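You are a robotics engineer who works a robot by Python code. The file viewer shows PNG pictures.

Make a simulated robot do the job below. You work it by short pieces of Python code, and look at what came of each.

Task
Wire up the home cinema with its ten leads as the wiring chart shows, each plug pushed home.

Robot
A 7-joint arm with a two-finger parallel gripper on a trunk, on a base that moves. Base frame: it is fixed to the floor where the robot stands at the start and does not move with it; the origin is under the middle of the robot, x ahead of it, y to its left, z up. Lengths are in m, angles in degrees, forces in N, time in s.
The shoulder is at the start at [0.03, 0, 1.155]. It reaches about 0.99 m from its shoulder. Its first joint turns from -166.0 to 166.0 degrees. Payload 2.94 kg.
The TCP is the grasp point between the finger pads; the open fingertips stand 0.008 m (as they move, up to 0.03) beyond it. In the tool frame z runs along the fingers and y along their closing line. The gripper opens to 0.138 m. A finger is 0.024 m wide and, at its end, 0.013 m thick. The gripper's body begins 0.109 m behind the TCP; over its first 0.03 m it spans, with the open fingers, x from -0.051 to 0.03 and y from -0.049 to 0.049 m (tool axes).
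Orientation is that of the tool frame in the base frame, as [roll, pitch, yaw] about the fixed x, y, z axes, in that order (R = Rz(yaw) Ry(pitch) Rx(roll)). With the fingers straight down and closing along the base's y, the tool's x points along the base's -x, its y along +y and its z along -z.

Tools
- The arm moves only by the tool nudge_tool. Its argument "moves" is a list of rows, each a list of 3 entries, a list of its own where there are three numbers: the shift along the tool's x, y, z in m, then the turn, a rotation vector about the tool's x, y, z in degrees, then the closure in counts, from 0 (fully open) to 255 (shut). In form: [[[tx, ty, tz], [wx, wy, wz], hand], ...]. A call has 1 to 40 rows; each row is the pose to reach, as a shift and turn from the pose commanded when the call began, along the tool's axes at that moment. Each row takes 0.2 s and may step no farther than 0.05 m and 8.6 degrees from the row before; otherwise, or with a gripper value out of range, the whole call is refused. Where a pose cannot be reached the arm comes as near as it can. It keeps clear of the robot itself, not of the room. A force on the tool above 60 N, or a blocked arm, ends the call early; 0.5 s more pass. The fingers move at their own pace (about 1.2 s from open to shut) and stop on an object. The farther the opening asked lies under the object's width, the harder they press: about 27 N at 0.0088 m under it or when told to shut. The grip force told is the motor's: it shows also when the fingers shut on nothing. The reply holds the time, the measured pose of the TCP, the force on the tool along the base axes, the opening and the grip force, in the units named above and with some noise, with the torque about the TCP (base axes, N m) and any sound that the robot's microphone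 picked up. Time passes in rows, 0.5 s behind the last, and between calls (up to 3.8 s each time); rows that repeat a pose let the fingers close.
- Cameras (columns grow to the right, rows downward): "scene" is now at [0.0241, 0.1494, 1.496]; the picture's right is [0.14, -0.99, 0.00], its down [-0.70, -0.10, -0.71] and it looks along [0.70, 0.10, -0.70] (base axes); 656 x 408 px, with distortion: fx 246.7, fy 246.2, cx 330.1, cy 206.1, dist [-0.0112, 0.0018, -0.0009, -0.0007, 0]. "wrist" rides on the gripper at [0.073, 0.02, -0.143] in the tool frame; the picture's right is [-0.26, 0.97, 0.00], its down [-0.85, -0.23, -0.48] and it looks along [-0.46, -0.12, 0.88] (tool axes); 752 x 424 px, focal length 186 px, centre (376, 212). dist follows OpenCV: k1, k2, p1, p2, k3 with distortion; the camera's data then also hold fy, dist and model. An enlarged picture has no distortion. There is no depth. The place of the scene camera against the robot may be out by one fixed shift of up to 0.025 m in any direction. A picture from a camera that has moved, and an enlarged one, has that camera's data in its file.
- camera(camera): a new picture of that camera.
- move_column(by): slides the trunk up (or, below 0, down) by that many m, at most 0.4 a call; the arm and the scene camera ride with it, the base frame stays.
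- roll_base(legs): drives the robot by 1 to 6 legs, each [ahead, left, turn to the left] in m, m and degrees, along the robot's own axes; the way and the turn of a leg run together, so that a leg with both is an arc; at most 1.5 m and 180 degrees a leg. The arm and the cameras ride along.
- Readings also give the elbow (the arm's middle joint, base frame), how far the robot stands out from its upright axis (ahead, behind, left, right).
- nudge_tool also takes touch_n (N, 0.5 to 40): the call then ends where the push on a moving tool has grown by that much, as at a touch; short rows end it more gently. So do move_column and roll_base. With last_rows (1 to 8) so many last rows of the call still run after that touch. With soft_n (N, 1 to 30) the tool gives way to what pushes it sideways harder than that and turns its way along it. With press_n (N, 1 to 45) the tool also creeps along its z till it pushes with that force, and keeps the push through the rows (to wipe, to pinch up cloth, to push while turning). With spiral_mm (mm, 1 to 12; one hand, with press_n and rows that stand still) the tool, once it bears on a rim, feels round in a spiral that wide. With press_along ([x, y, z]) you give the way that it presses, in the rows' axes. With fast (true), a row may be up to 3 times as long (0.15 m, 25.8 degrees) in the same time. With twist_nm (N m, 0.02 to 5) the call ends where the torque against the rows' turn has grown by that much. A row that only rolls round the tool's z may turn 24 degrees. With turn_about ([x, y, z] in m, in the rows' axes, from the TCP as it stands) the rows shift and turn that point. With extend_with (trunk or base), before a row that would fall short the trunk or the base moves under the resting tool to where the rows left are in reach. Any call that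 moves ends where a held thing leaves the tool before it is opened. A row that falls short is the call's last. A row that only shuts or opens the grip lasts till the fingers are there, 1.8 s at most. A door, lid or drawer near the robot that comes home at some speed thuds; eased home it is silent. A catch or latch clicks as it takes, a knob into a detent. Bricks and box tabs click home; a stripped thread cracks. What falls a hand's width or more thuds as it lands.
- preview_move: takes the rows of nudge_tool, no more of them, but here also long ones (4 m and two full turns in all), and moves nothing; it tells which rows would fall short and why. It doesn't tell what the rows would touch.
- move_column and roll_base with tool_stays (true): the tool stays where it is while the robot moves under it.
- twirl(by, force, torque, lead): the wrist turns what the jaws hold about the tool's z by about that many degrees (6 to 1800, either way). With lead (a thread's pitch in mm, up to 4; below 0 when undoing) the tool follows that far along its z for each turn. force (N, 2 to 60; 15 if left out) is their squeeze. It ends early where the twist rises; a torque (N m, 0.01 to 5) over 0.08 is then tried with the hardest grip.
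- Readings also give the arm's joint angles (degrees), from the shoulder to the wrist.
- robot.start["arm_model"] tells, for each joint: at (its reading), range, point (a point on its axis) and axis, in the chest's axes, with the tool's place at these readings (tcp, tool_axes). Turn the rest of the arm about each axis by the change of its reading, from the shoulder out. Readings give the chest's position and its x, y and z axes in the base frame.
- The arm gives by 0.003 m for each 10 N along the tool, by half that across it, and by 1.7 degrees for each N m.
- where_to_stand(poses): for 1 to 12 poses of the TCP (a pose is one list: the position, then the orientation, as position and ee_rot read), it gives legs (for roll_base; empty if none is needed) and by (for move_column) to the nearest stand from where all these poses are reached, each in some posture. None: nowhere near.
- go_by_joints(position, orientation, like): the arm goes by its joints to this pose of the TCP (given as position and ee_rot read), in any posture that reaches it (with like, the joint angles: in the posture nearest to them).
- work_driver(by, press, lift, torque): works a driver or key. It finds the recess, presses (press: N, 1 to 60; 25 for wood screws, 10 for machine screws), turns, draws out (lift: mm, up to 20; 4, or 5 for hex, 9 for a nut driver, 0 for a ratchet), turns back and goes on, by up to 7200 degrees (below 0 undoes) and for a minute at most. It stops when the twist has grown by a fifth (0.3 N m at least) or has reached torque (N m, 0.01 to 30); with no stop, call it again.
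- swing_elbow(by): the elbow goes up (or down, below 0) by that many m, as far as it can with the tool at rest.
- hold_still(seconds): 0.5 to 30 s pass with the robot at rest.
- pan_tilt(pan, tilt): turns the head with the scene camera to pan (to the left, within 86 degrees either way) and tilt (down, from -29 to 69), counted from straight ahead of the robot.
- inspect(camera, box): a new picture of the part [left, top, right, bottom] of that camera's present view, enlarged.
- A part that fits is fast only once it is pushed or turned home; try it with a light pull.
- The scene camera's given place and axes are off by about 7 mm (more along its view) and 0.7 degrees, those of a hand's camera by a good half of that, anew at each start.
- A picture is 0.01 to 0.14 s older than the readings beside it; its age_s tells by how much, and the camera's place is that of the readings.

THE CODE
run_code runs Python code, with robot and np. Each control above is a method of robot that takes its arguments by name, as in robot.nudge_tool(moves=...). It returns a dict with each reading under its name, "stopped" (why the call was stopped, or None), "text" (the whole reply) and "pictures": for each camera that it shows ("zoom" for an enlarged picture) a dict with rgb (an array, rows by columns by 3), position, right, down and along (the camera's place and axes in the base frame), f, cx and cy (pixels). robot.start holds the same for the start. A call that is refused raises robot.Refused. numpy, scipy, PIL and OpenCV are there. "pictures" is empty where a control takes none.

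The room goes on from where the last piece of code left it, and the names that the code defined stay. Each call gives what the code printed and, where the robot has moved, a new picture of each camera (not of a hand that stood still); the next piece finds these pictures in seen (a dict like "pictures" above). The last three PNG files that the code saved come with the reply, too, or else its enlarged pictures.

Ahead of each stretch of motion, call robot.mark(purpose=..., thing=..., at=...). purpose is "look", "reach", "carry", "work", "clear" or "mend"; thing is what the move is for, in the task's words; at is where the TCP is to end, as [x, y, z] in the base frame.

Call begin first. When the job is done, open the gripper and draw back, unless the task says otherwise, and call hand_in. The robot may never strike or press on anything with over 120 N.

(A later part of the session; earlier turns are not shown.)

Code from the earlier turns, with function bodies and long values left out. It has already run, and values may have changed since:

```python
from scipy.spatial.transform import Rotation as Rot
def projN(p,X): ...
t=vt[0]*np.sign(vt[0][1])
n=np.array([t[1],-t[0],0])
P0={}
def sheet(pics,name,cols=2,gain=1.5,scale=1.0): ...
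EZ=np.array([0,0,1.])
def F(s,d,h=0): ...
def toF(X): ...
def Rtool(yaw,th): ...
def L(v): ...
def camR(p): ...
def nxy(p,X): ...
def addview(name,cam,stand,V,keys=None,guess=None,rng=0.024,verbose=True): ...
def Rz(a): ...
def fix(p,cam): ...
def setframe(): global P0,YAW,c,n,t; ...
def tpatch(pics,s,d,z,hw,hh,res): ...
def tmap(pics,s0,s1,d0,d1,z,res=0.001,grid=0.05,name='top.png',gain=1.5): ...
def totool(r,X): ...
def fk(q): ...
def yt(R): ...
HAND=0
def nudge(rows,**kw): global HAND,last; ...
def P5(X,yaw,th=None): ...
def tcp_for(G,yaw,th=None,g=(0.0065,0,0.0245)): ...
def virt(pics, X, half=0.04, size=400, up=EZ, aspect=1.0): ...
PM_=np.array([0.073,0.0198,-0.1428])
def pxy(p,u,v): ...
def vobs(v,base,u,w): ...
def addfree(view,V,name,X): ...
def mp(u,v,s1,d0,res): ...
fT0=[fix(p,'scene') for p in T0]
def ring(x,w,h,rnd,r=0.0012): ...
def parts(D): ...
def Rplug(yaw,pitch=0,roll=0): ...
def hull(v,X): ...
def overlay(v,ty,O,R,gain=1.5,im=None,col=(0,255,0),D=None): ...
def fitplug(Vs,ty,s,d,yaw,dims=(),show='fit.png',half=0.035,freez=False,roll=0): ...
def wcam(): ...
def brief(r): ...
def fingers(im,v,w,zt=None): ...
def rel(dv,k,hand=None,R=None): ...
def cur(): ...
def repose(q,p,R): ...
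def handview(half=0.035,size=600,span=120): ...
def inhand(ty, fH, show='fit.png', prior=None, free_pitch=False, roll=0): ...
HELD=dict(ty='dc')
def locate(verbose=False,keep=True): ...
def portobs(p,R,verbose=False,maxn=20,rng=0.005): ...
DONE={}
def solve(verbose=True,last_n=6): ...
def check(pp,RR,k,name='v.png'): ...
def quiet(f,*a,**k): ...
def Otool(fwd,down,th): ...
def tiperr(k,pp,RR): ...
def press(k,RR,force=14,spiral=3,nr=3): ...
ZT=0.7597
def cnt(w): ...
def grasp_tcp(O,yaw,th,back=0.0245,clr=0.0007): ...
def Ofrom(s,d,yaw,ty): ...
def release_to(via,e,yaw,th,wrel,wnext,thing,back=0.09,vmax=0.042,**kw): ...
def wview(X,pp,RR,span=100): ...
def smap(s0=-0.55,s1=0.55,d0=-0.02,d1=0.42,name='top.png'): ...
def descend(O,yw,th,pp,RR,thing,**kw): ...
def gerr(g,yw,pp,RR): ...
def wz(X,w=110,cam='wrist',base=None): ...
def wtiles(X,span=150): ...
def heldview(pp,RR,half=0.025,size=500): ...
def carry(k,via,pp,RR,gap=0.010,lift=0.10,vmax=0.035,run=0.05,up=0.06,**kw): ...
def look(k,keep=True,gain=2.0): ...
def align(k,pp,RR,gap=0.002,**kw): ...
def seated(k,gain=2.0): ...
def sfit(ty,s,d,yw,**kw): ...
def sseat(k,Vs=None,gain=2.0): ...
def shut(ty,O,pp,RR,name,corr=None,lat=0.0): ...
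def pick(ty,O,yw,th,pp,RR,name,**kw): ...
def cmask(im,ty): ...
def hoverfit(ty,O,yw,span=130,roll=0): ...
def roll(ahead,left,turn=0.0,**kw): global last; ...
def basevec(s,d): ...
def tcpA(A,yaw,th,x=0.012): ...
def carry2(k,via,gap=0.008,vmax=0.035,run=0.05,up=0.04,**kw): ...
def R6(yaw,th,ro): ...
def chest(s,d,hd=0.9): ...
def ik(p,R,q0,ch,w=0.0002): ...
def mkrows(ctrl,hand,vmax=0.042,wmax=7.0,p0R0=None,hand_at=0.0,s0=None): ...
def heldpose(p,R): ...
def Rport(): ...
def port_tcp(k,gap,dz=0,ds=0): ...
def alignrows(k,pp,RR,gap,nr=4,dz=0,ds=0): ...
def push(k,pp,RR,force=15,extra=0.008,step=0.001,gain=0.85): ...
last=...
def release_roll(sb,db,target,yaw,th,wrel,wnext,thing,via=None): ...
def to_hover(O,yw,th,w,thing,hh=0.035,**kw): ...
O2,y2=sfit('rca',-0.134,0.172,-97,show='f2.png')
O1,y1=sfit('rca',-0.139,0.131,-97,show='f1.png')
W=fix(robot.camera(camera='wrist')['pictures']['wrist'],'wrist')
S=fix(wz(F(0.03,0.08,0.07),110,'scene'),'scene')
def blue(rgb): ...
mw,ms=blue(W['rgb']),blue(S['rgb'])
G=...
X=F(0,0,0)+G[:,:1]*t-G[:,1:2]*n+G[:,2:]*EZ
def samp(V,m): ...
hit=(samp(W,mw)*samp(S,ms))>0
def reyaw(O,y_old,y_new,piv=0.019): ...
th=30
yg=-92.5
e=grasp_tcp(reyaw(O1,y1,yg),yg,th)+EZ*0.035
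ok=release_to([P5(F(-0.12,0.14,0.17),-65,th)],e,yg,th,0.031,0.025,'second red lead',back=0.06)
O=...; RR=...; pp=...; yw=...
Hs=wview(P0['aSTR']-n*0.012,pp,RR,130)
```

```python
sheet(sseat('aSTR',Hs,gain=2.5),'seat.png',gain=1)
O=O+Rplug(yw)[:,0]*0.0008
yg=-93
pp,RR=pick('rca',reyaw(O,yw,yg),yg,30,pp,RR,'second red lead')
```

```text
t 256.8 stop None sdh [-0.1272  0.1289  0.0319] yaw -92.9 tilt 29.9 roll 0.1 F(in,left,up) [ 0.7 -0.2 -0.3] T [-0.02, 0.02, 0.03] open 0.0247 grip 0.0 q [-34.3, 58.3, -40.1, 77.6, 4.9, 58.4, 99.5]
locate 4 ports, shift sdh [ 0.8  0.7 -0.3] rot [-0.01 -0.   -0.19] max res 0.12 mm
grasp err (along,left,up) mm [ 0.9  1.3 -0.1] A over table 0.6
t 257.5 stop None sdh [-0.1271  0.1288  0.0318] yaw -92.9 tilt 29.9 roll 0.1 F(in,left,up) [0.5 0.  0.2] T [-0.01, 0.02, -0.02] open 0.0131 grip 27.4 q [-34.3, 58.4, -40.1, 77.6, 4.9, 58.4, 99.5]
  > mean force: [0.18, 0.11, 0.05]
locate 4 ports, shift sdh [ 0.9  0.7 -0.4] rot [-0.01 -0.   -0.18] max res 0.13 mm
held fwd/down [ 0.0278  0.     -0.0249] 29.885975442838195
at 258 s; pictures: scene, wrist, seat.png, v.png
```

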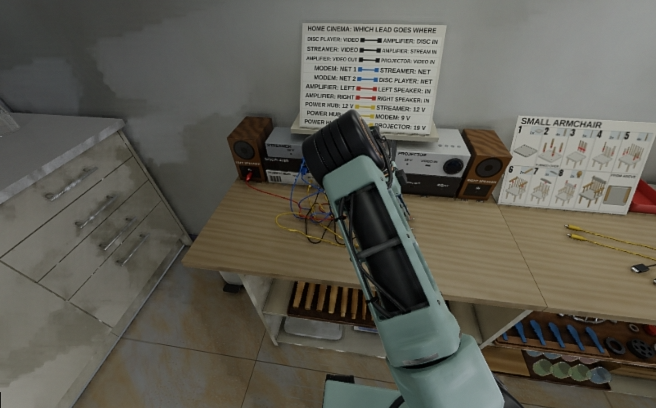

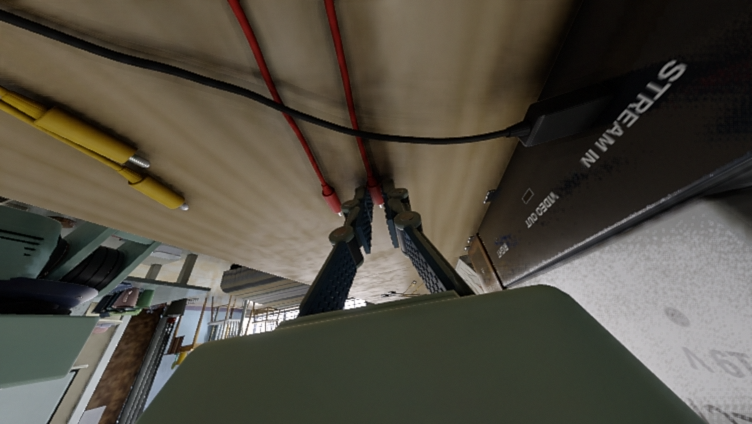

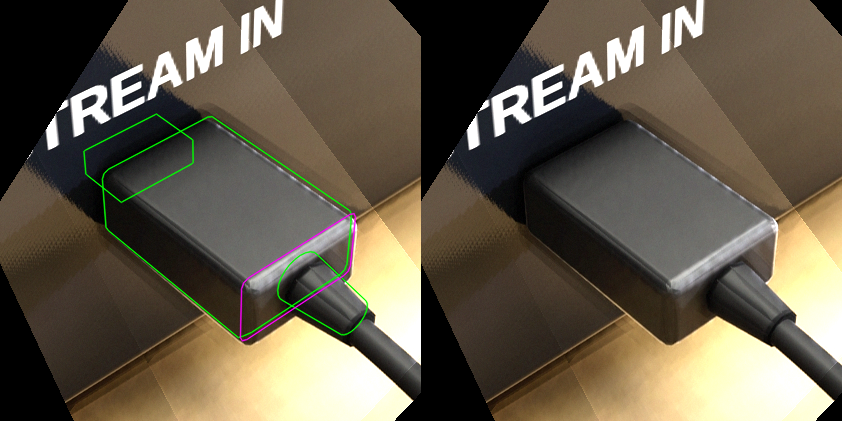

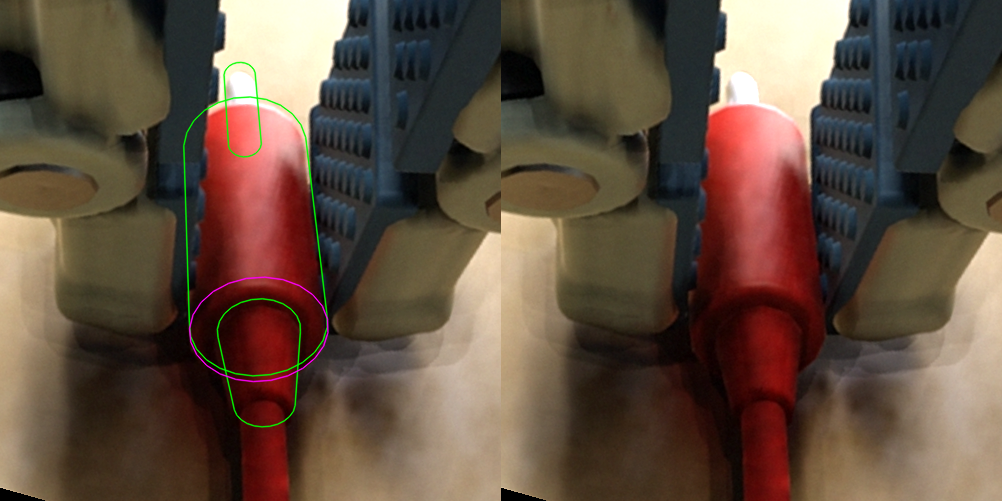

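```python
HELD['O']=Otool(0.0278,0.0257,HELD['th']);th=HELD['th']
r=carry('aR',[P5(F(-0.24,0.13,0.12),-50,th)],pp,RR,gap=0.008,lift=0.07,run=0.04,up=0.04)
if r: pp,RR=r
```

```text
18 every row is in reach
t 261.5 stop None sdh [-0.2698  0.0486  0.066 ] yaw -0.0 tilt 29.9 roll 0.1 F(in,left,up) [-0.  -0.3  0.6] T [0.01, -0.03, 0.02] open 0.0131 grip 26.5 q [30.5, 42.7, 18.5, 90.8, -9.2, 19.6, -11.0]
locate 5 ports, shift sdh [-0.6  0.7 -1.1] rot [-0.06  0.03 -0.1 ] max res 0.09 mm
tip-port sdh mm [-2.5  8.5  0.2] plug yaw/pitch/roll [-0.1 -0.1  0.1]
at 262 s; pictures: scene, wrist, v.png
```

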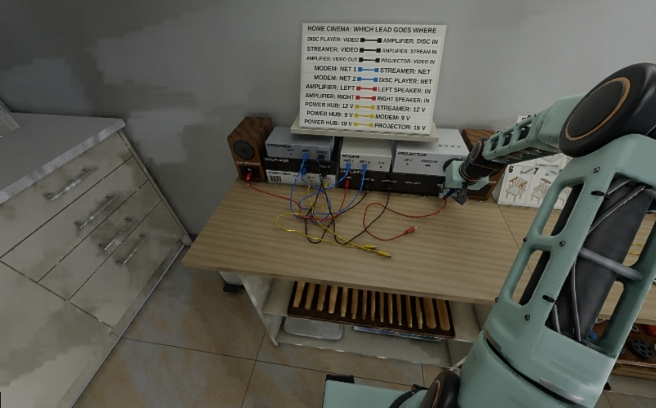

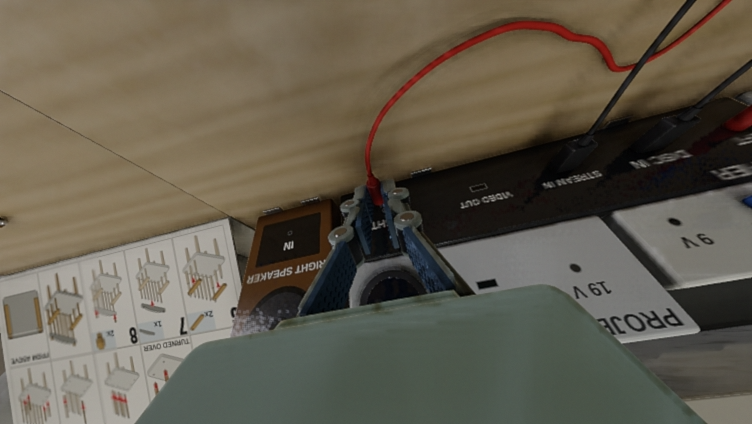

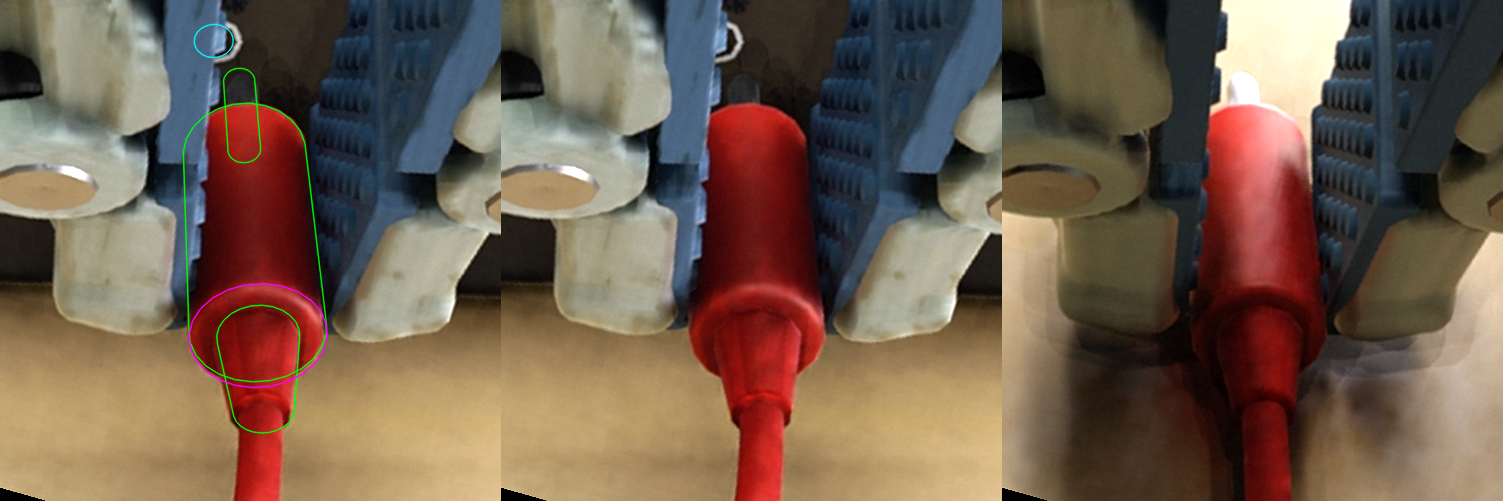

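```python
push('aR',pp,RR,gain=0.8)
pp,RR=seated('aR')
T=smap(-0.45,0.35)
```

```text
t 267.6 stop stopped in row 27: the force on the tool changed by as much as was asked; the commanded pose now lies on the row's line, as far along as the tool got sdh [-0.2674  0.025   0.0656] yaw -0.2 tilt 29.2 roll 0.1 F(in,left,up) [-3.8 -1.2  0.2] T [-0.04, 0.1, 0.02] open 0.0131 grip 26.8 q [28.0, 45.5, 17.3, 84.7, -9.3, 23.3, -10.0]
  > heard: snap
  > stopped in row 27: the force on the tool changed by as much as was asked; the commanded pose now lies on the row's line, as far along as the tool got
locate 5 ports, shift sdh [-0.3  2.  -0.6] rot [-0.12  0.04 -0.1 ] max res 0.12 mm
tip-port sdh mm [ -0.  -13.4  -0.1] plug yaw/pitch/roll [-0.3 -0.8  0. ]
seated plug would be in hand at [ 0.0274 -0.     -0.0258] assumed [ 0.0278  0.     -0.0257]
at 268 s; pictures: scene, wrist, v.png, top.png
```

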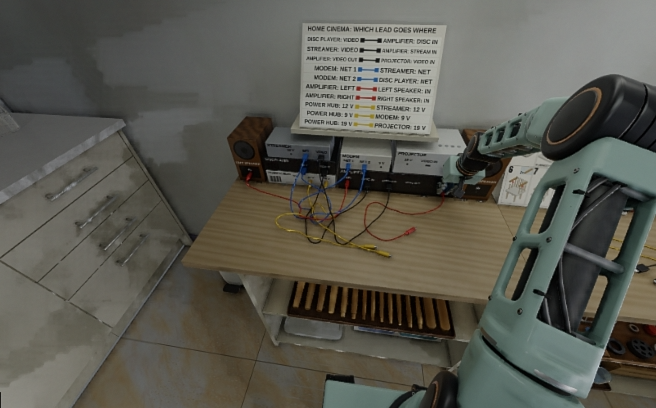

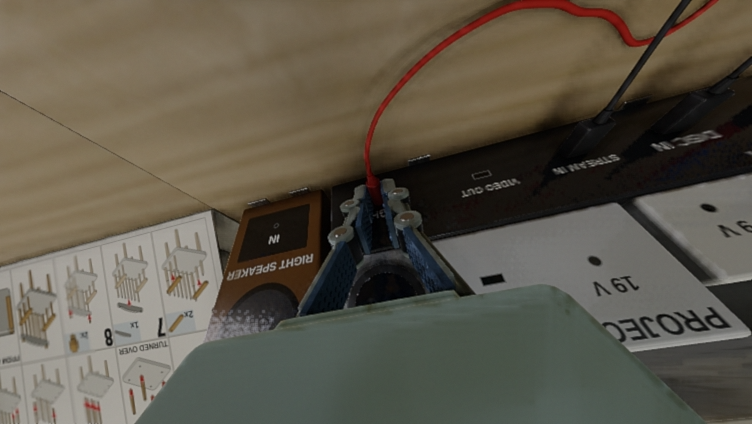

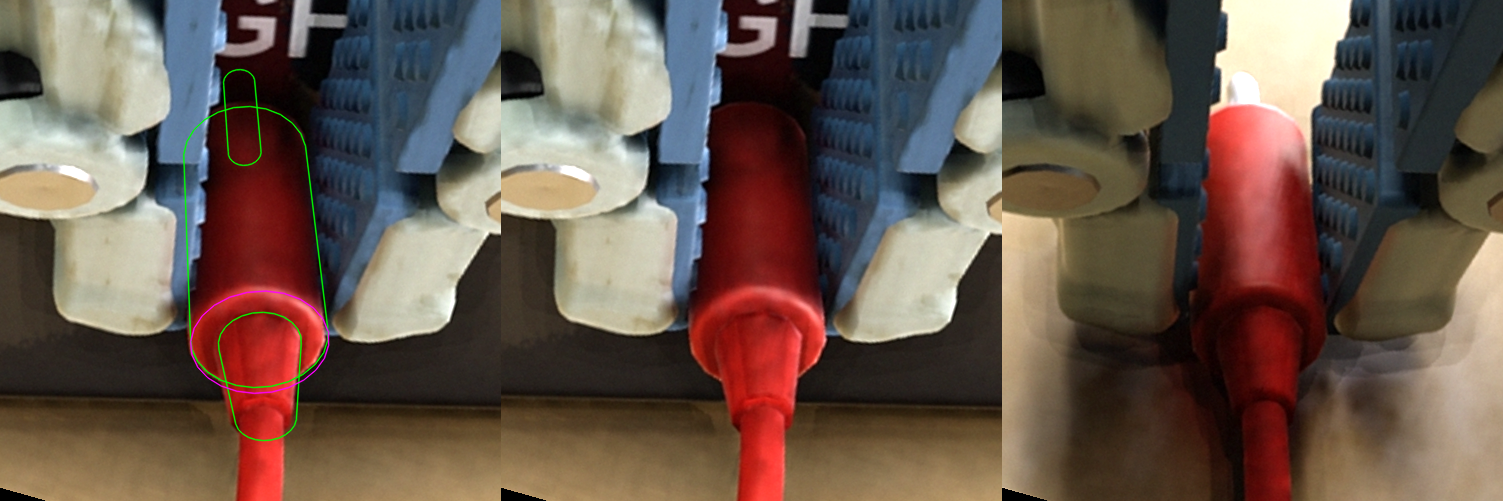

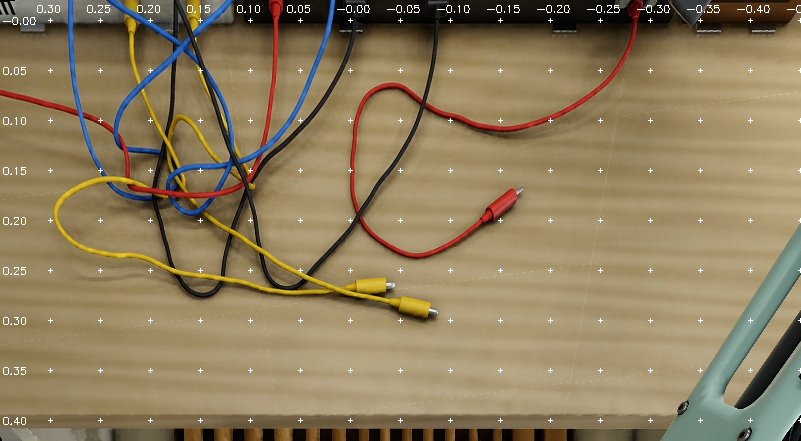

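```python
DONE['aR']='RM1'
O2,y2=sfit('rca',-0.152,0.183,-47,show='f2.png')
th=30
e=grasp_tcp(O2,y2,th)+EZ*0.035
ok=release_to([],e,y2,th,0.022,0.025,'second red lead',back=0.06)
if ok:
    pp,RR,O,yw=hoverfit('rca',O2,y2)
    sheet(sseat('aR'),'seat.png',gain=1)
```

```text
rca centre [-0.1502  0.1857  0.0065] yaw -50.8 {}
13 every row is in reach
t 268.4 stop None sdh [-0.2655  0.0247  0.0657] yaw -0.2 tilt 29.6 roll 0.1 F(in,left,up) [ 0.1  0.2 -1. ] T [0.02, -0.03, 0.0] open 0.0215 grip 0.1 q [28.0, 45.4, 17.4, 85.0, -9.3, 22.6, -10.0]
  > mean force: [-1.25, -0.47, -0.27]
t 271.1 stop None sdh [-0.1395  0.1947  0.0648] yaw -50.3 tilt 30.7 roll 0.6 F(in,left,up) [-0.5  0.4  0.1] T [-0.02, 0.01, -0.01] open 0.0247 grip 0.1 q [-40.6, 33.2, -37.4, 116.9, -19.7, 21.1, 79.7]
locate 3 ports, shift sdh [ 0.   1.  -0.4] rot [ 0.02  0.02 -0.01] max res 0.03 mm
rca centre [-0.15    0.1861  0.0065] yaw -51.9 {}
at 271 s; pictures: scene, wrist, f2.png, fit.png, seat.png
```

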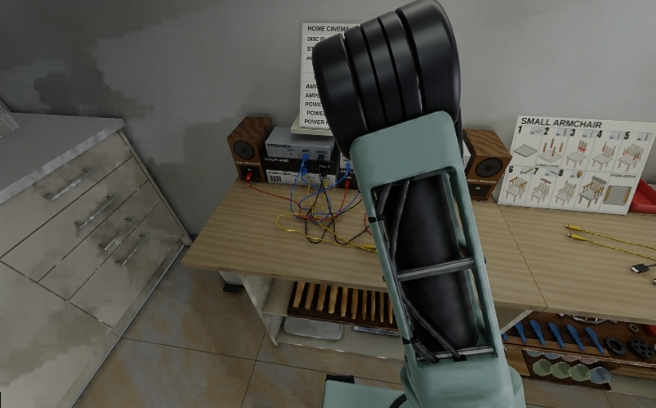

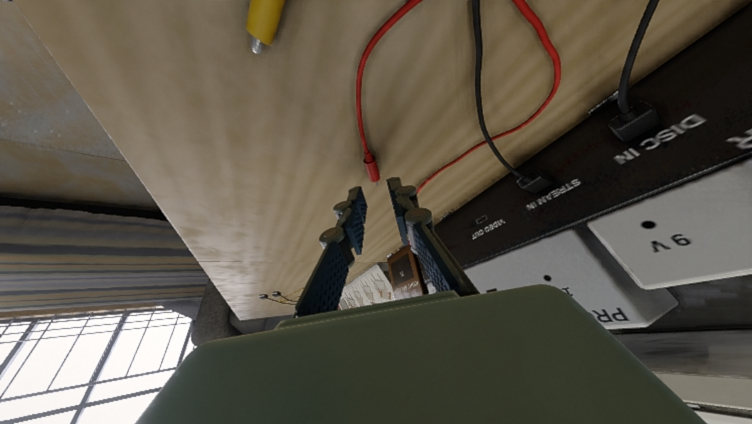

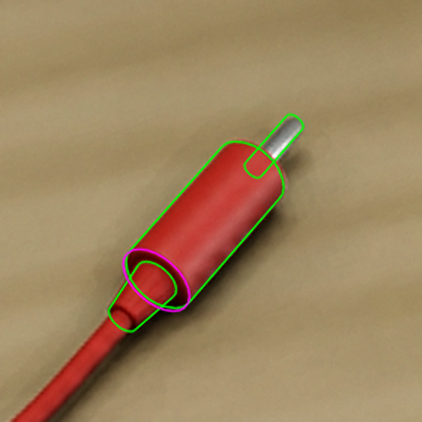

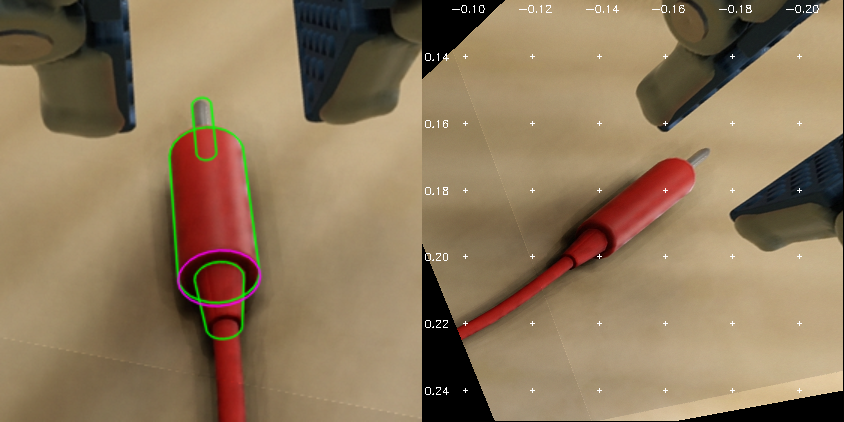

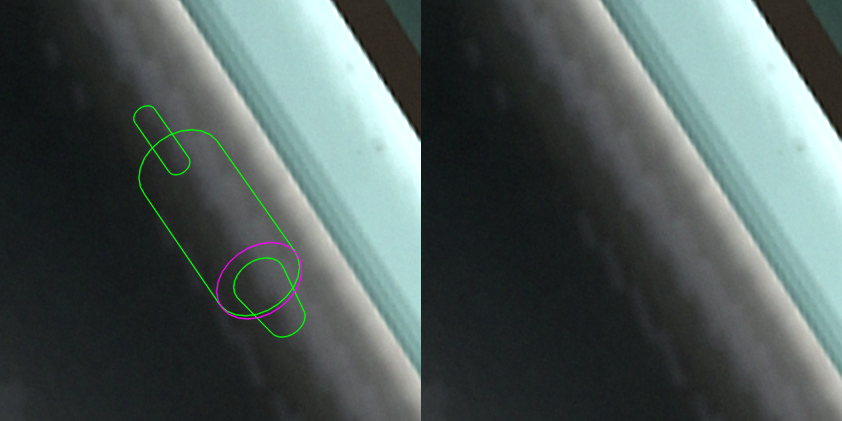

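```python
O=O+Rplug(yw)[:,0]*0.0004
pp,RR=pick('rca',O,-51.4,30,pp,RR,'second red lead')
```

```text
t 272.3 stop None sdh [-0.1396  0.1951  0.0326] yaw -51.6 tilt 30.0 roll -0.0 F(in,left,up) [-0.2  0.   0.8] T [0.01, -0.05, 0.0] open 0.0247 grip 0.0 q [-39.0, 38.1, -35.7, 115.8, -17.7, 19.0, 80.7]
locate 2 ports, shift sdh [ 0.3 -0.3 -1.4] rot [0.01 0.03 0.01] max res 0.02 mm
grasp err (along,left,up) mm [-0.6  0.  -0.6] A over table 0.1
t 273.0 stop None sdh [-0.1398  0.1952  0.0325] yaw -51.6 tilt 30.0 roll -0.0 F(in,left,up) [-0.4 -0.2 -0.5] T [0.03, 0.0, 0.0] open 0.0128 grip 26.9 q [-39.0, 38.1, -35.7, 115.8, -17.7, 19.0, 80.7]
  > mean force: [0.06, 0.04, 0.04]
locate 2 ports, shift sdh [ 0.4 -0.1 -1.4] rot [0.   0.03 0.01] max res 0.02 mm
held fwd/down [ 0.0293  0.     -0.0245] 29.95841834162774
at 273 s; pictures: scene, wrist, v.png
```

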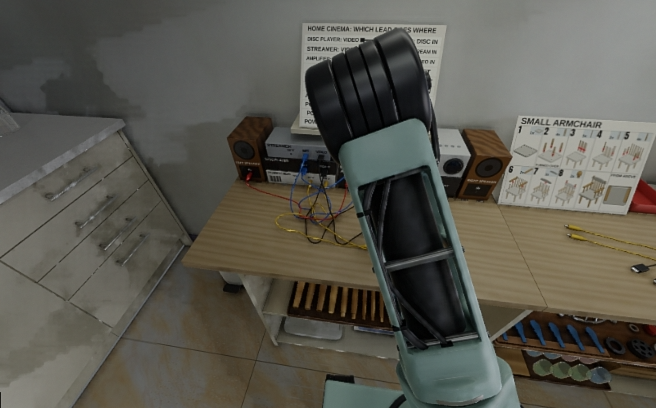

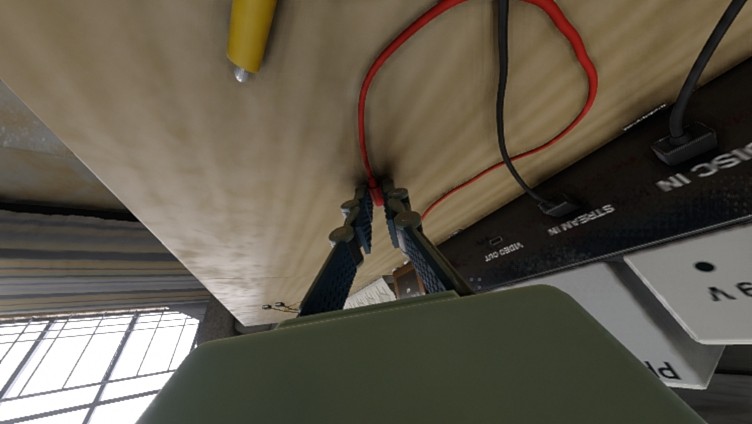

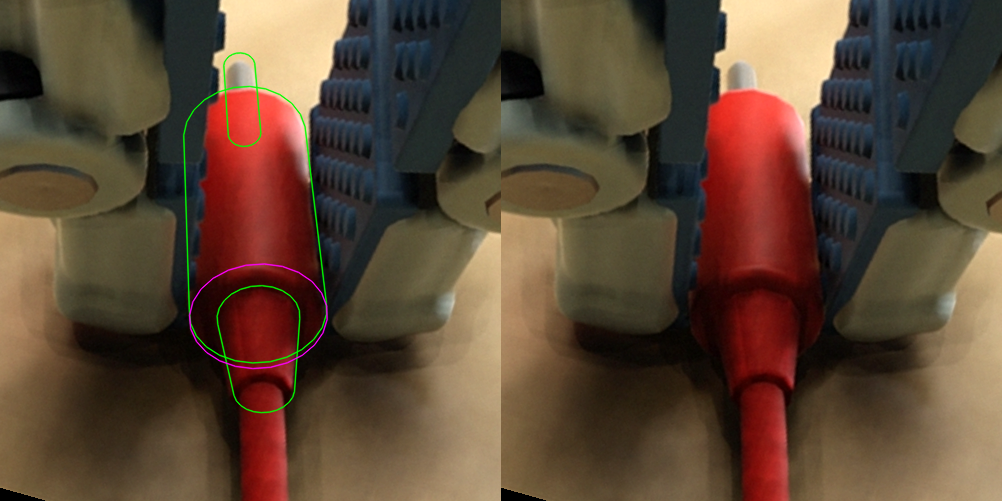

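```python
HELD['O']=Otool(0.0293,0.0252,HELD['th']);th=HELD['th']
r=carry('RS',[P5(F(-0.33,0.19,0.12),-25,th)],pp,RR,gap=0.008,lift=0.06,run=0.05,up=0.04)
if r: pp,RR=r
```

```text
14 every row is in reach
t 276.3 stop None sdh [-0.3871  0.0487  0.0643] yaw 0.1 tilt 29.6 roll -0.0 F(in,left,up) [ 0.3  0.9 -0.9] T [-0.01, -0.02, -0.01] open 0.0128 grip 26.8 q [47.2, 51.4, 30.7, 78.8, -17.9, 28.5, -17.7]
locate 2 ports, shift sdh [-0.4  0.4 -0.5] rot [-0.02  0.    0.01] max res 0.02 mm
tip-port sdh mm [ 0.4  6.6 -0.8] plug yaw/pitch/roll [ 0.1 -0.3 -0. ]
at 276 s; pictures: scene, wrist, v.png
```

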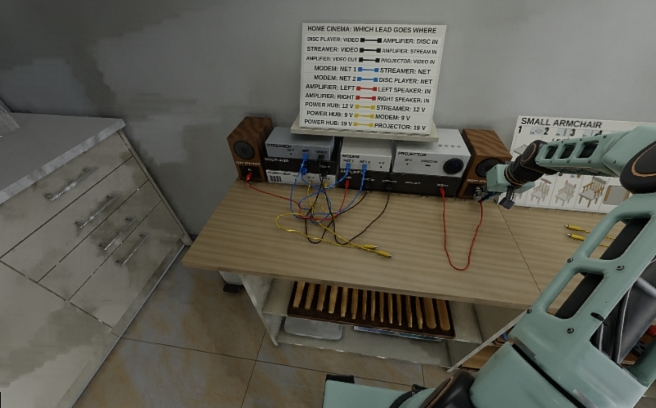

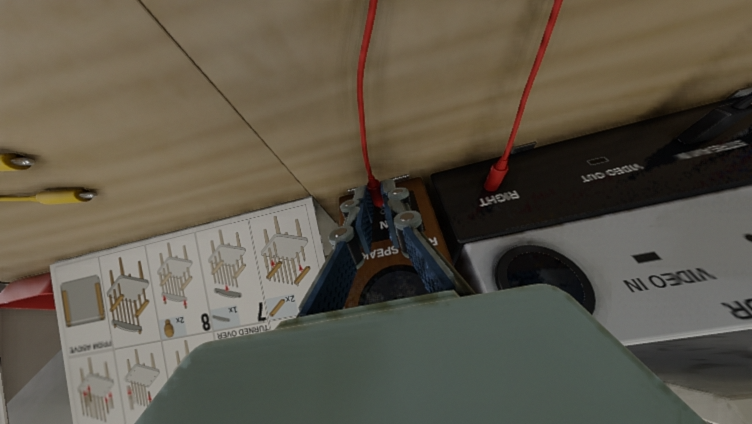

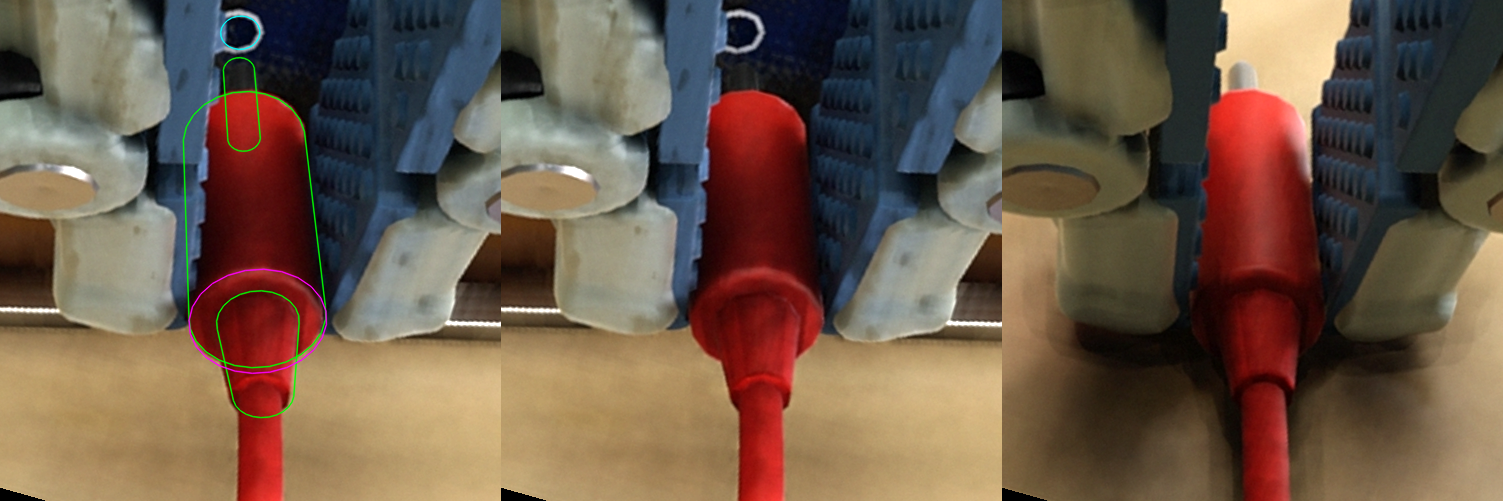

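```python
push('RS',pp,RR)
pp,RR=seated('RS')
sheet(sseat('aR')+sseat('aSTR'),'seat.png',gain=1,cols=4)
```

```text
t 281.6 stop None sdh [-0.3871  0.0272  0.0659] yaw 0.2 tilt 29.0 roll 0.2 F(in,left,up) [-12.5   3.    1.5] T [-0.02, 0.3, 0.05] open 0.0128 grip 27.1 q [45.3, 54.8, 31.6, 71.9, -20.3, 33.1, -16.1]
  > heard: snap
locate 2 ports, shift sdh [-0.7  0.9 -1.1] rot [-0.05 -0.01  0.01] max res 0.04 mm
tip-port sdh mm [  0.2 -14.   -0.4] plug yaw/pitch/roll [ 0.2 -1.   0.2]
seated plug would be in hand at [ 0.0283 -0.0002 -0.025 ] assumed [ 0.0293  0.     -0.0252]
at 282 s; pictures: scene, wrist, v.png, seat.png
```

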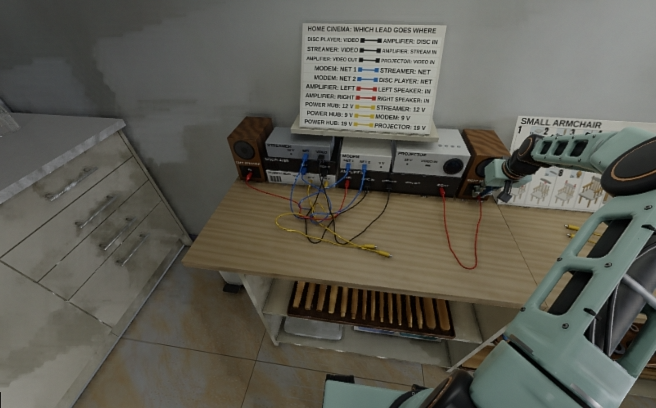

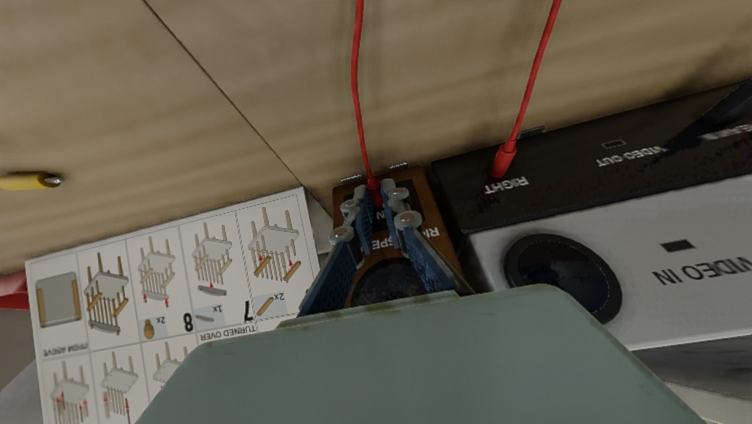

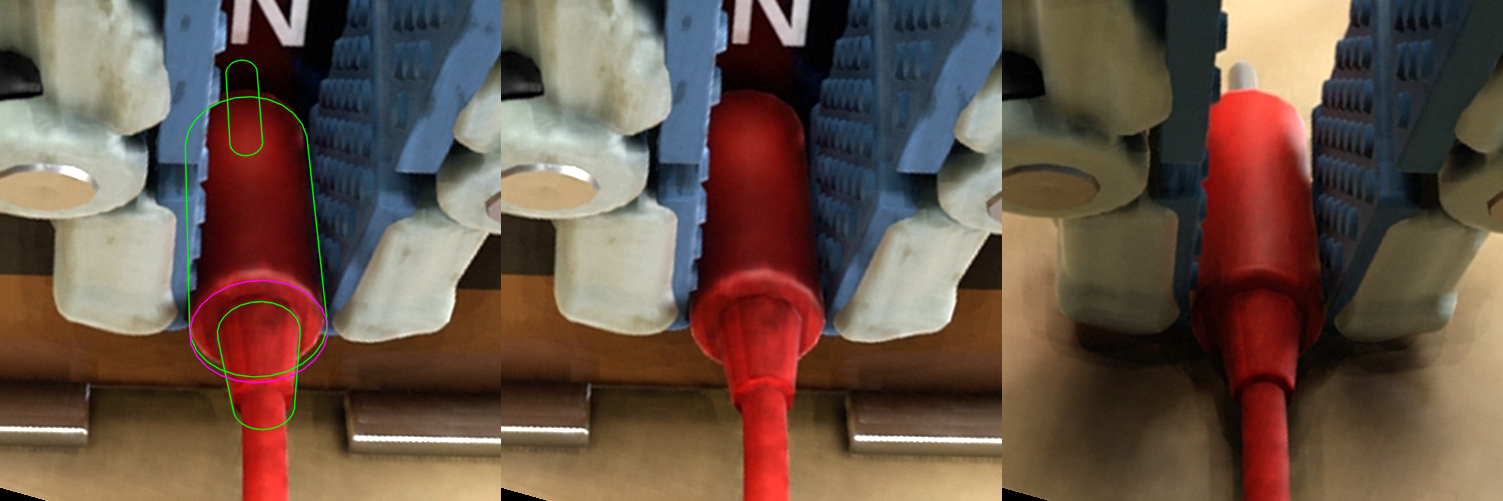

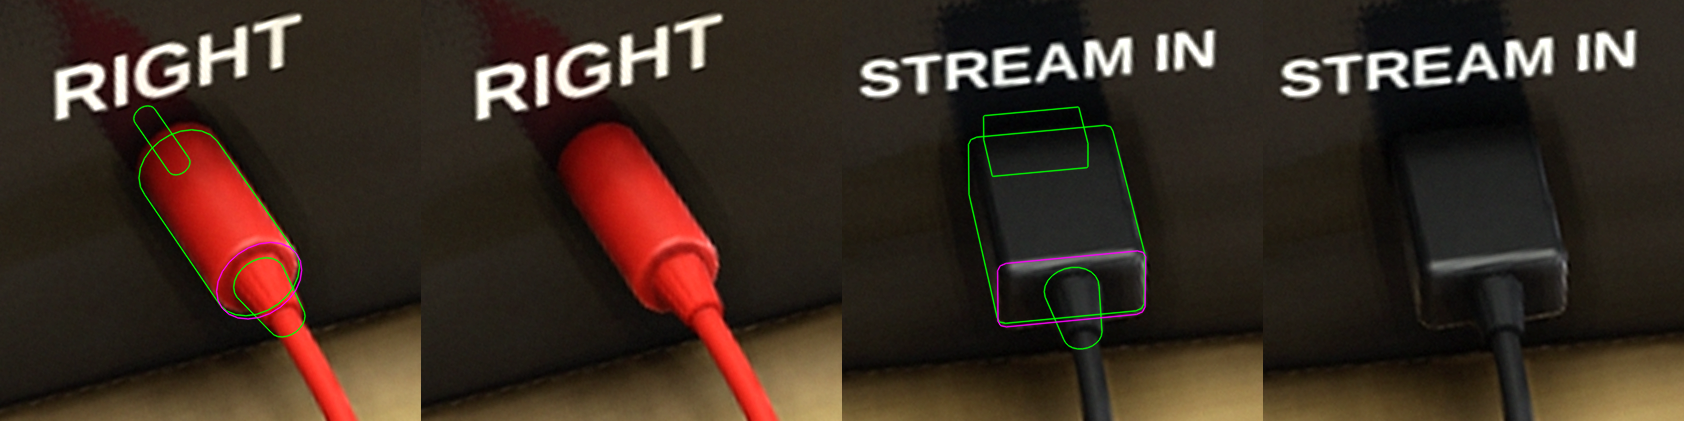

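```python
DONE['RS']='RM2'
import os,glob
print(os.getcwd(),sorted(glob.glob('*.png'),key=os.path.getmtime)[:60])
for k,v in list(globals().items()):
    try:
        if isinstance(v,dict) and 'rgb' in v: print(k,'pic',v['rgb'].shape,np.round(toF(np.array(v['position'])),2),round(v['f']),np.round(v['along'],2))
        elif isinstance(v,list) and v and isinstance(v[0],dict) and 'rgb' in v[0]: print(k,'list',len(v),np.round(toF(np.array(v[0]['position'])),2),round(v[0]['f']),np.round(np.mean([q['along'] for q in v],0),2))
    except Exception as ex: pass
print(robot.start['arm_model'])
```

```text
/workdir/runs/start0 ['topL.png', 'topR.png', 'cross.png', 'plugs.png', 'ports.png', 'front.png', 'pp.png', 'fing.png', 'w.png', 's.png', 'f1.png', 'top.png', 'f2.png', 'fit.png', 'v.png', 'seat.png']
W1 pic (424, 752, 3) [-0.47  0.52  0.49] 984 [ 0.46 -0.12 -0.88]
W2 pic (424, 752, 3) [-0.47  0.52  0.49] 698 [ 0.46 -0.12 -0.88]
W3 pic (424, 752, 3) [-0.47  0.52  0.49] 875 [ 0.46 -0.12 -0.88]
S5 pic (412, 656, 3) [-0.26  0.83  0.74] 1117 [ 0.7  0.1 -0.7]
S6 pic (412, 656, 3) [-0.26  0.83  0.74] 1123 [ 0.7  0.1 -0.7]
S7 pic (412, 656, 3) [-0.26  0.83  0.74] 801 [ 0.7  0.1 -0.7]
T0 list 15 [-0.26  0.83  0.74] 1453 [ 0.7  0.1 -0.7]
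S3 pic (412, 656, 3) [-0.26  0.83  0.74] 1236 [ 0.7  0.1 -0.7]
S4 pic (412, 656, 3) [-0.26  0.83  0.74] 1243 [ 0.7  0.1 -0.7]
sc pic (408, 656, 3) [-0.26  0.83  0.74] 247 [ 0.7  0.1 -0.7]
wr pic (424, 752, 3) [-0.47  0.52  0.49] 186 [ 0.46 -0.12 -0.88]
zs list 4 [-0.26  0.83  0.74] 3864 [ 0.7  0.1 -0.7]
W0 list 9 [-0.47  0.52  0.49] 1117 [ 0.46 -0.12 -0.88]
T1 list 12 [0.23 0.77 0.74] 1471 [ 0.68  0.19 -0.7 ]
W1t list 9 [0.06 0.43 0.49] 1117 [ 0.47 -0.06 -0.88]
V list 15 [-0.02  0.71  0.75] 1463 [ 0.69  0.19 -0.7 ]
fT0 list 15 [-0.26  0.85  0.75] 1453 [ 0.71  0.1  -0.7 ]
fT1 list 12 [0.22 0.78 0.75] 1471 [ 0.69  0.19 -0.7 ]
fW1 list 9 [0.05 0.43 0.49] 1117 [ 0.47 -0.05 -0.88]
fW0 list 9 [-0.47  0.52  0.49] 1117 [ 0.46 -0.11 -0.88]
Fa pic (424, 752, 3) [0.06 0.43 0.49] 875 [ 0.47 -0.06 -0.88]
Fb pic (424, 752, 3) [0.06 0.43 0.49] 875 [ 0.47 -0.06 -0.88]
H1 list 8 [-0.12  0.32  0.15] 1117 [-0.02 -0.89 -0.46]
fH1 list 8 [-0.12  0.33  0.15] 1117 [-0.01 -0.89 -0.46]
v pic (501, 501, 3) [0.31 0.26 0.11] 1846 [ 0.96 -0.28  0.09]
zz list 2 [-0.12  0.32  0.15] 1270 [-0.02 -0.89 -0.46]
va pic (601, 601, 3) [-0.12  0.32  0.15] 1839 [-0.   -0.85 -0.53]
Fa2 pic (424, 752, 3) [-0.12  0.32  0.15] 1313 [-0.02 -0.89 -0.46]
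H2 list 4 [-0.14  0.31  0.12] 1117 [-0.05 -0.85 -0.53]
fH2 list 4 [-0.14  0.32  0.12] 1117 [-0.04 -0.85 -0.53]
H3 list 4 [-0.14  0.32  0.12] 1117 [-0.05 -0.85 -0.53]
fH3 list 4 [-0.14  0.32  0.12] 1117 [-0.04 -0.85 -0.52]
H4 list 4 [-0.14  0.32  0.12] 1117 [-0.05 -0.85 -0.53]
fH4 list 4 [-0.14  0.32  0.12] 1117 [-0.04 -0.85 -0.53]
vs pic (601, 601, 3) [-0.06  0.71  0.75] 7566 [ 0.57 -0.37 -0.73]
V2t list 10 [0.17 0.18 0.14] 1117 [ 0.85 -0.03 -0.53]
H list 1 [0.31 0.26 0.11] 1158 [ 0.98 -0.17  0.11]
v4 pic (501, 501, 3) [-0.14  0.32  0.12] 1846 [-0.02 -0.79 -0.62]
S pic (412, 656, 3) [0.03 0.73 0.62] 1467 [ 0.69  0.19 -0.7 ]
Hh list 12 [0.18 0.16 0.26] 1117 [ 0.84 -0.02 -0.54]
Sk list 1 [0.34 0.73 0.61] 3236 [ 0.69  0.19 -0.7 ]
vy pic (421, 421, 3) [0.17 0.15 0.15] 1341 [ 0.75  0.   -0.67]
T list 9 [0.03 0.73 0.62] 1470 [ 0.69  0.19 -0.7 ]
vv pic (801, 801, 3) [0.34 0.73 0.62] 2383 [ 0.62  0.25 -0.74]
Z pic (412, 656, 3) [0.34 0.72 0.6 ] 807 [ 0.68  0.19 -0.7 ]
fz pic (412, 656, 3) [0.34 0.73 0.62] 807 [ 0.69  0.19 -0.7 ]
W pic (424, 752, 3) [-0.06  0.16  0.16] 186 [ 0.84 -0.01 -0.54]
Hs list 6 [0.01 0.11 0.15] 1117 [-0.04 -0.85 -0.53]
{'at': [-10.11, 6.95, -18.15, 110.46, 2.43, 62.96, -9.02], 'range': [[-164.0, 164.0], [-84.0, 118.0], [-147.0, 147.0], [2.0, 147.0], [-164.0, 164.0], [-115.0, 115.0], [-172.0, 172.0]], 'point': [[0.03, 0.0, -0.14], [0.03, 0.0, 0.0], [0.0429, 0.0023, 0.1072], [0.1065, 0.0028, 0.3534], [0.2206, -0.0138, 0.3329], [0.43, -0.047, 0.2247], [0.43, -0.047, 0.1547]], 'axis': [[0.0, 0.0, -1.0], [-0.1756, 0.9845, 0.0], [0.1191, 0.0212, 0.9927], [0.1375, 0.9898, -0.0377], [0.8797, -0.1395, -0.4546], [0.1567, 0.9876, 0.0001], [0.0, 0.0001, -1.0]], 'slides': [False, False, False, False, False, False, False], 'tcp': [0.43, -0.047, -0.0473], 'tool_axes': [[-1.0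, 0.0, 0.0], [0.0, 1.0, 0.0001], [0.0, 0.0001, -1.0]]}
at 282 s; pictures: none, as the robot has not moved
```

```python
tmap(fT0,-1.2,-0.35,-0.02,0.44,ZT+0.005,name='top.png')
res={}
for nm,ty,s,d,yw in [('KR1','hdmi',-0.78,0.24,112),('KR2','hdmi',-0.82,0.28,112),('YR1','dc',-0.678,0.103,77),('YR2','dc',-0.665,0.142,77)]:
    O_,y_,ims=fitplug([fT0],ty,s,d,yw,show=None);res[nm]=(O_,y_,ims[0])
sheet([r[2] for r in res.values()],'fit.png',gain=1,cols=4)
```

```text
hdmi centre [-0.7816  0.2443  0.0058] yaw 109.3 {}
hdmi centre [-0.8129  0.282   0.0058] yaw 104.4 {}
dc centre [-0.6765  0.1051  0.0065] yaw 71.0 {}
dc centre [-0.6641  0.1453  0.0065] yaw 70.9 {}
at 282 s; pictures: top.png, fit.png
```

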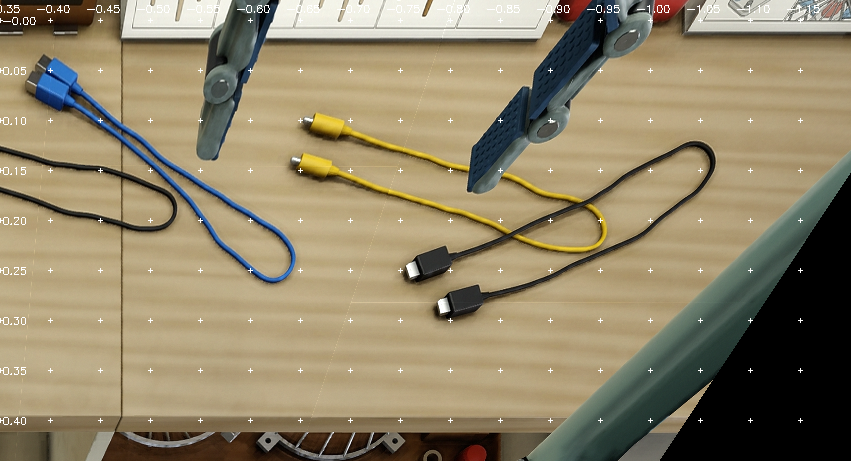

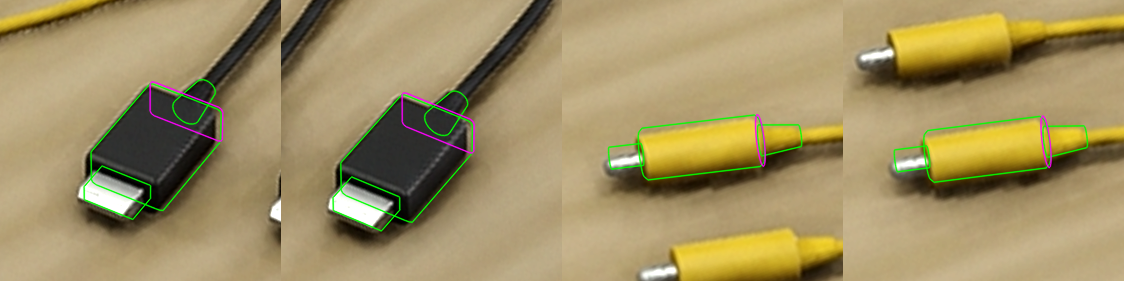

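```python
print(last['text'])
def prev_at(sb,db,X,yaw,th):
    dv,_,_=basevec(sb,db);p,R=cur();Rt=Rtool(YAW+yaw,th)
    q=X-np.r_[dv,0];rows=[]
    y0,t0=yt(R)
    for f in (0.33,0.66,1):
        Rm=Rtool(y0+(YAW+yaw-y0)*f,t0+(th-t0)*f);pm=p+(q-p)*f+(EZ*0.08-n*0.05)*(f<1)
        rows.append([L(R.T@(pm-p)),L(Rot.from_matrix(R.T@Rm).as_rotvec(degrees=True)),HAND])
    return robot.preview_move(moves=rows)['text']
Ot=Otool(0.029,0.026,30)
for sb in (-0.44,-0.46,-0.48):
    print('base',sb)
    print(' KR1',prev_at(sb,0.715,grasp_tcp(res['KR1'][0],109.3,30),109.3,30))
    print(' KR1 up',prev_at(sb,0.715,grasp_tcp(res['KR1'][0],109.3,30)+EZ*0.1,109.3,30))
    print(' m9',prev_at(sb,0.715,P0['m9']+n*0.009-Rtool(YAW,30)@Ot,0,30))
```

```text
clock: 281.6
position: [0.8397, 0.1155, 0.8253]
ee_rot: [179.7, 28.9, -173.1]
force: [-12.8, 1.5, 1.5]
torque: [-0.02, 0.3, 0.05]
opening: 0.0128
grip_force: 27.1
joint angles: [45.3, 54.8, 31.6, 71.9, -20.3, 33.1, -16.1]
elbow: [0.3908, 0.1312, 1.2033]
joints allow a turn about the tool's z of: [230.0, -180.0]
trunk travel left (down, up): [-0.242, 0.211]
robot x, y, heading: [0.1055, 0.303, 8.0]
stands out: [0.729, 0.283, 0.283, 0.332]
chest position: [0.1015, 0.3022, 1.0224]
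chest axes: [[0.9909, 0.1344, 0.0012], [-0.1344, 0.9909, -0.0003], [-0.0013, 0.0001, 1.0]]
head pan, tilt: [7.9, 44.7]
heard: snap
base -0.44
 KR1 every row is in reach
 KR1 up every row is in reach
 m9 every row is in reach
base -0.46
 KR1 every row is in reach
 KR1 up every row is in reach
 m9 every row is in reach
base -0.48
 KR1 every row is in reach
 KR1 up every row is in reach
 m9 every row is in reach
at 282 s; pictures: scene, wrist
```

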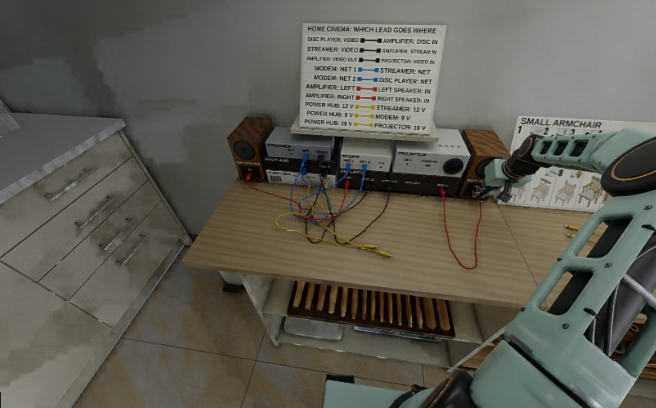

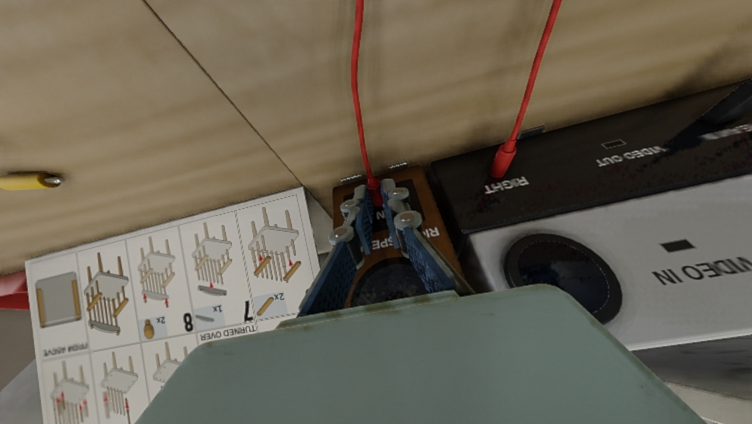

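```python
def release_roll(sb,db,target,yaw,th,wrel,wnext,thing,via=None,ease=0.0):
    dv,ah,lf=basevec(sb,db);tgt=target-np.r_[dv,0]
    p,R=cur();y0,t0=yt(R);y0-=YAW;h1=cnt(wrel);q1=p-R[:,2]*0.035
    rows=mkrows([[P5(q1,y0,t0)],[P5(q1-R[:,2]*0.08,y0,t0)]+(via or [])+[P5(tgt,yaw,th)]],cnt(wnext),vmax=0.044)
    for r_ in rows[:3]: r_[2]=h1
    pv=robot.preview_move(moves=rows)['text'];print(len(rows),pv,toF(tgt))
    if 'every row' not in pv: return False
    robot.mark(purpose='clear',thing=HELD['name'],at=L(q1));nudge([[L(R.T@(-n*ease)),[0,0,0],h1]])
    robot.mark(purpose='reach',thing=thing,at=L(np.r_[target[:2],ZT+0.032]));nudge(rows)
    roll(ah,lf);return True
OK1,yk1=res['KR1'][:2]
tg=grasp_tcp(OK1,yk1,30)+EZ*0.05
ok=release_roll(-0.46,0.72,tg,yk1,30,0.022,0.032,'third black lead',via=[P5(F(-0.41,0.2,0.17),50,30)],ease=0.002)
if ok:
    print(toF(cur()[0]),toF(tg))
    pp,RR,O,yw=hoverfit('hdmi',OK1,yk1)
```

```text
20 every row is in reach [-0.4478  0.2544  0.0818]
t 282.3 stop None sdh [-0.3885  0.0242  0.0668] yaw 0.1 tilt 29.8 roll -0.3 F(in,left,up) [-4.   0.3  0.6] T [-0.03, 0.06, -0.02] open 0.0212 grip 0.1 q [45.3, 54.6, 31.6, 72.3, -20.5, 31.8, -16.0]
t 286.6 stop None sdh [-0.448   0.2511  0.0783] yaw 109.1 tilt 29.6 roll -1.0 F(in,left,up) [-0.6 -0.9  0.4] T [-0.03, 0.03, -0.02] open 0.0317 grip 0.0 q [63.2, 73.1, 58.6, 46.0, -33.5, 100.7, -132.9]
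t 290.3 stop None sdh [-0.7968  0.2393  0.0788] yaw 109.0 tilt 29.5 roll -0.9 F(in,left,up) [0.6 0.6 0.1] T [0.0, -0.01, 0.02] open 0.0317 grip 0.1 q [63.1, 73.0, 58.6, 46.0, -33.5, 100.7, -132.8]
base s,d [-0.4603  0.7222] heading 0.7632164454273092
[-0.7968  0.2393  0.0788] [-0.7944  0.2398  0.0818]
no ports
hdmi centre [-0.7798  0.2421  0.0058] yaw 109.8 {}
at 290 s; pictures: scene, wrist, fit.png
```

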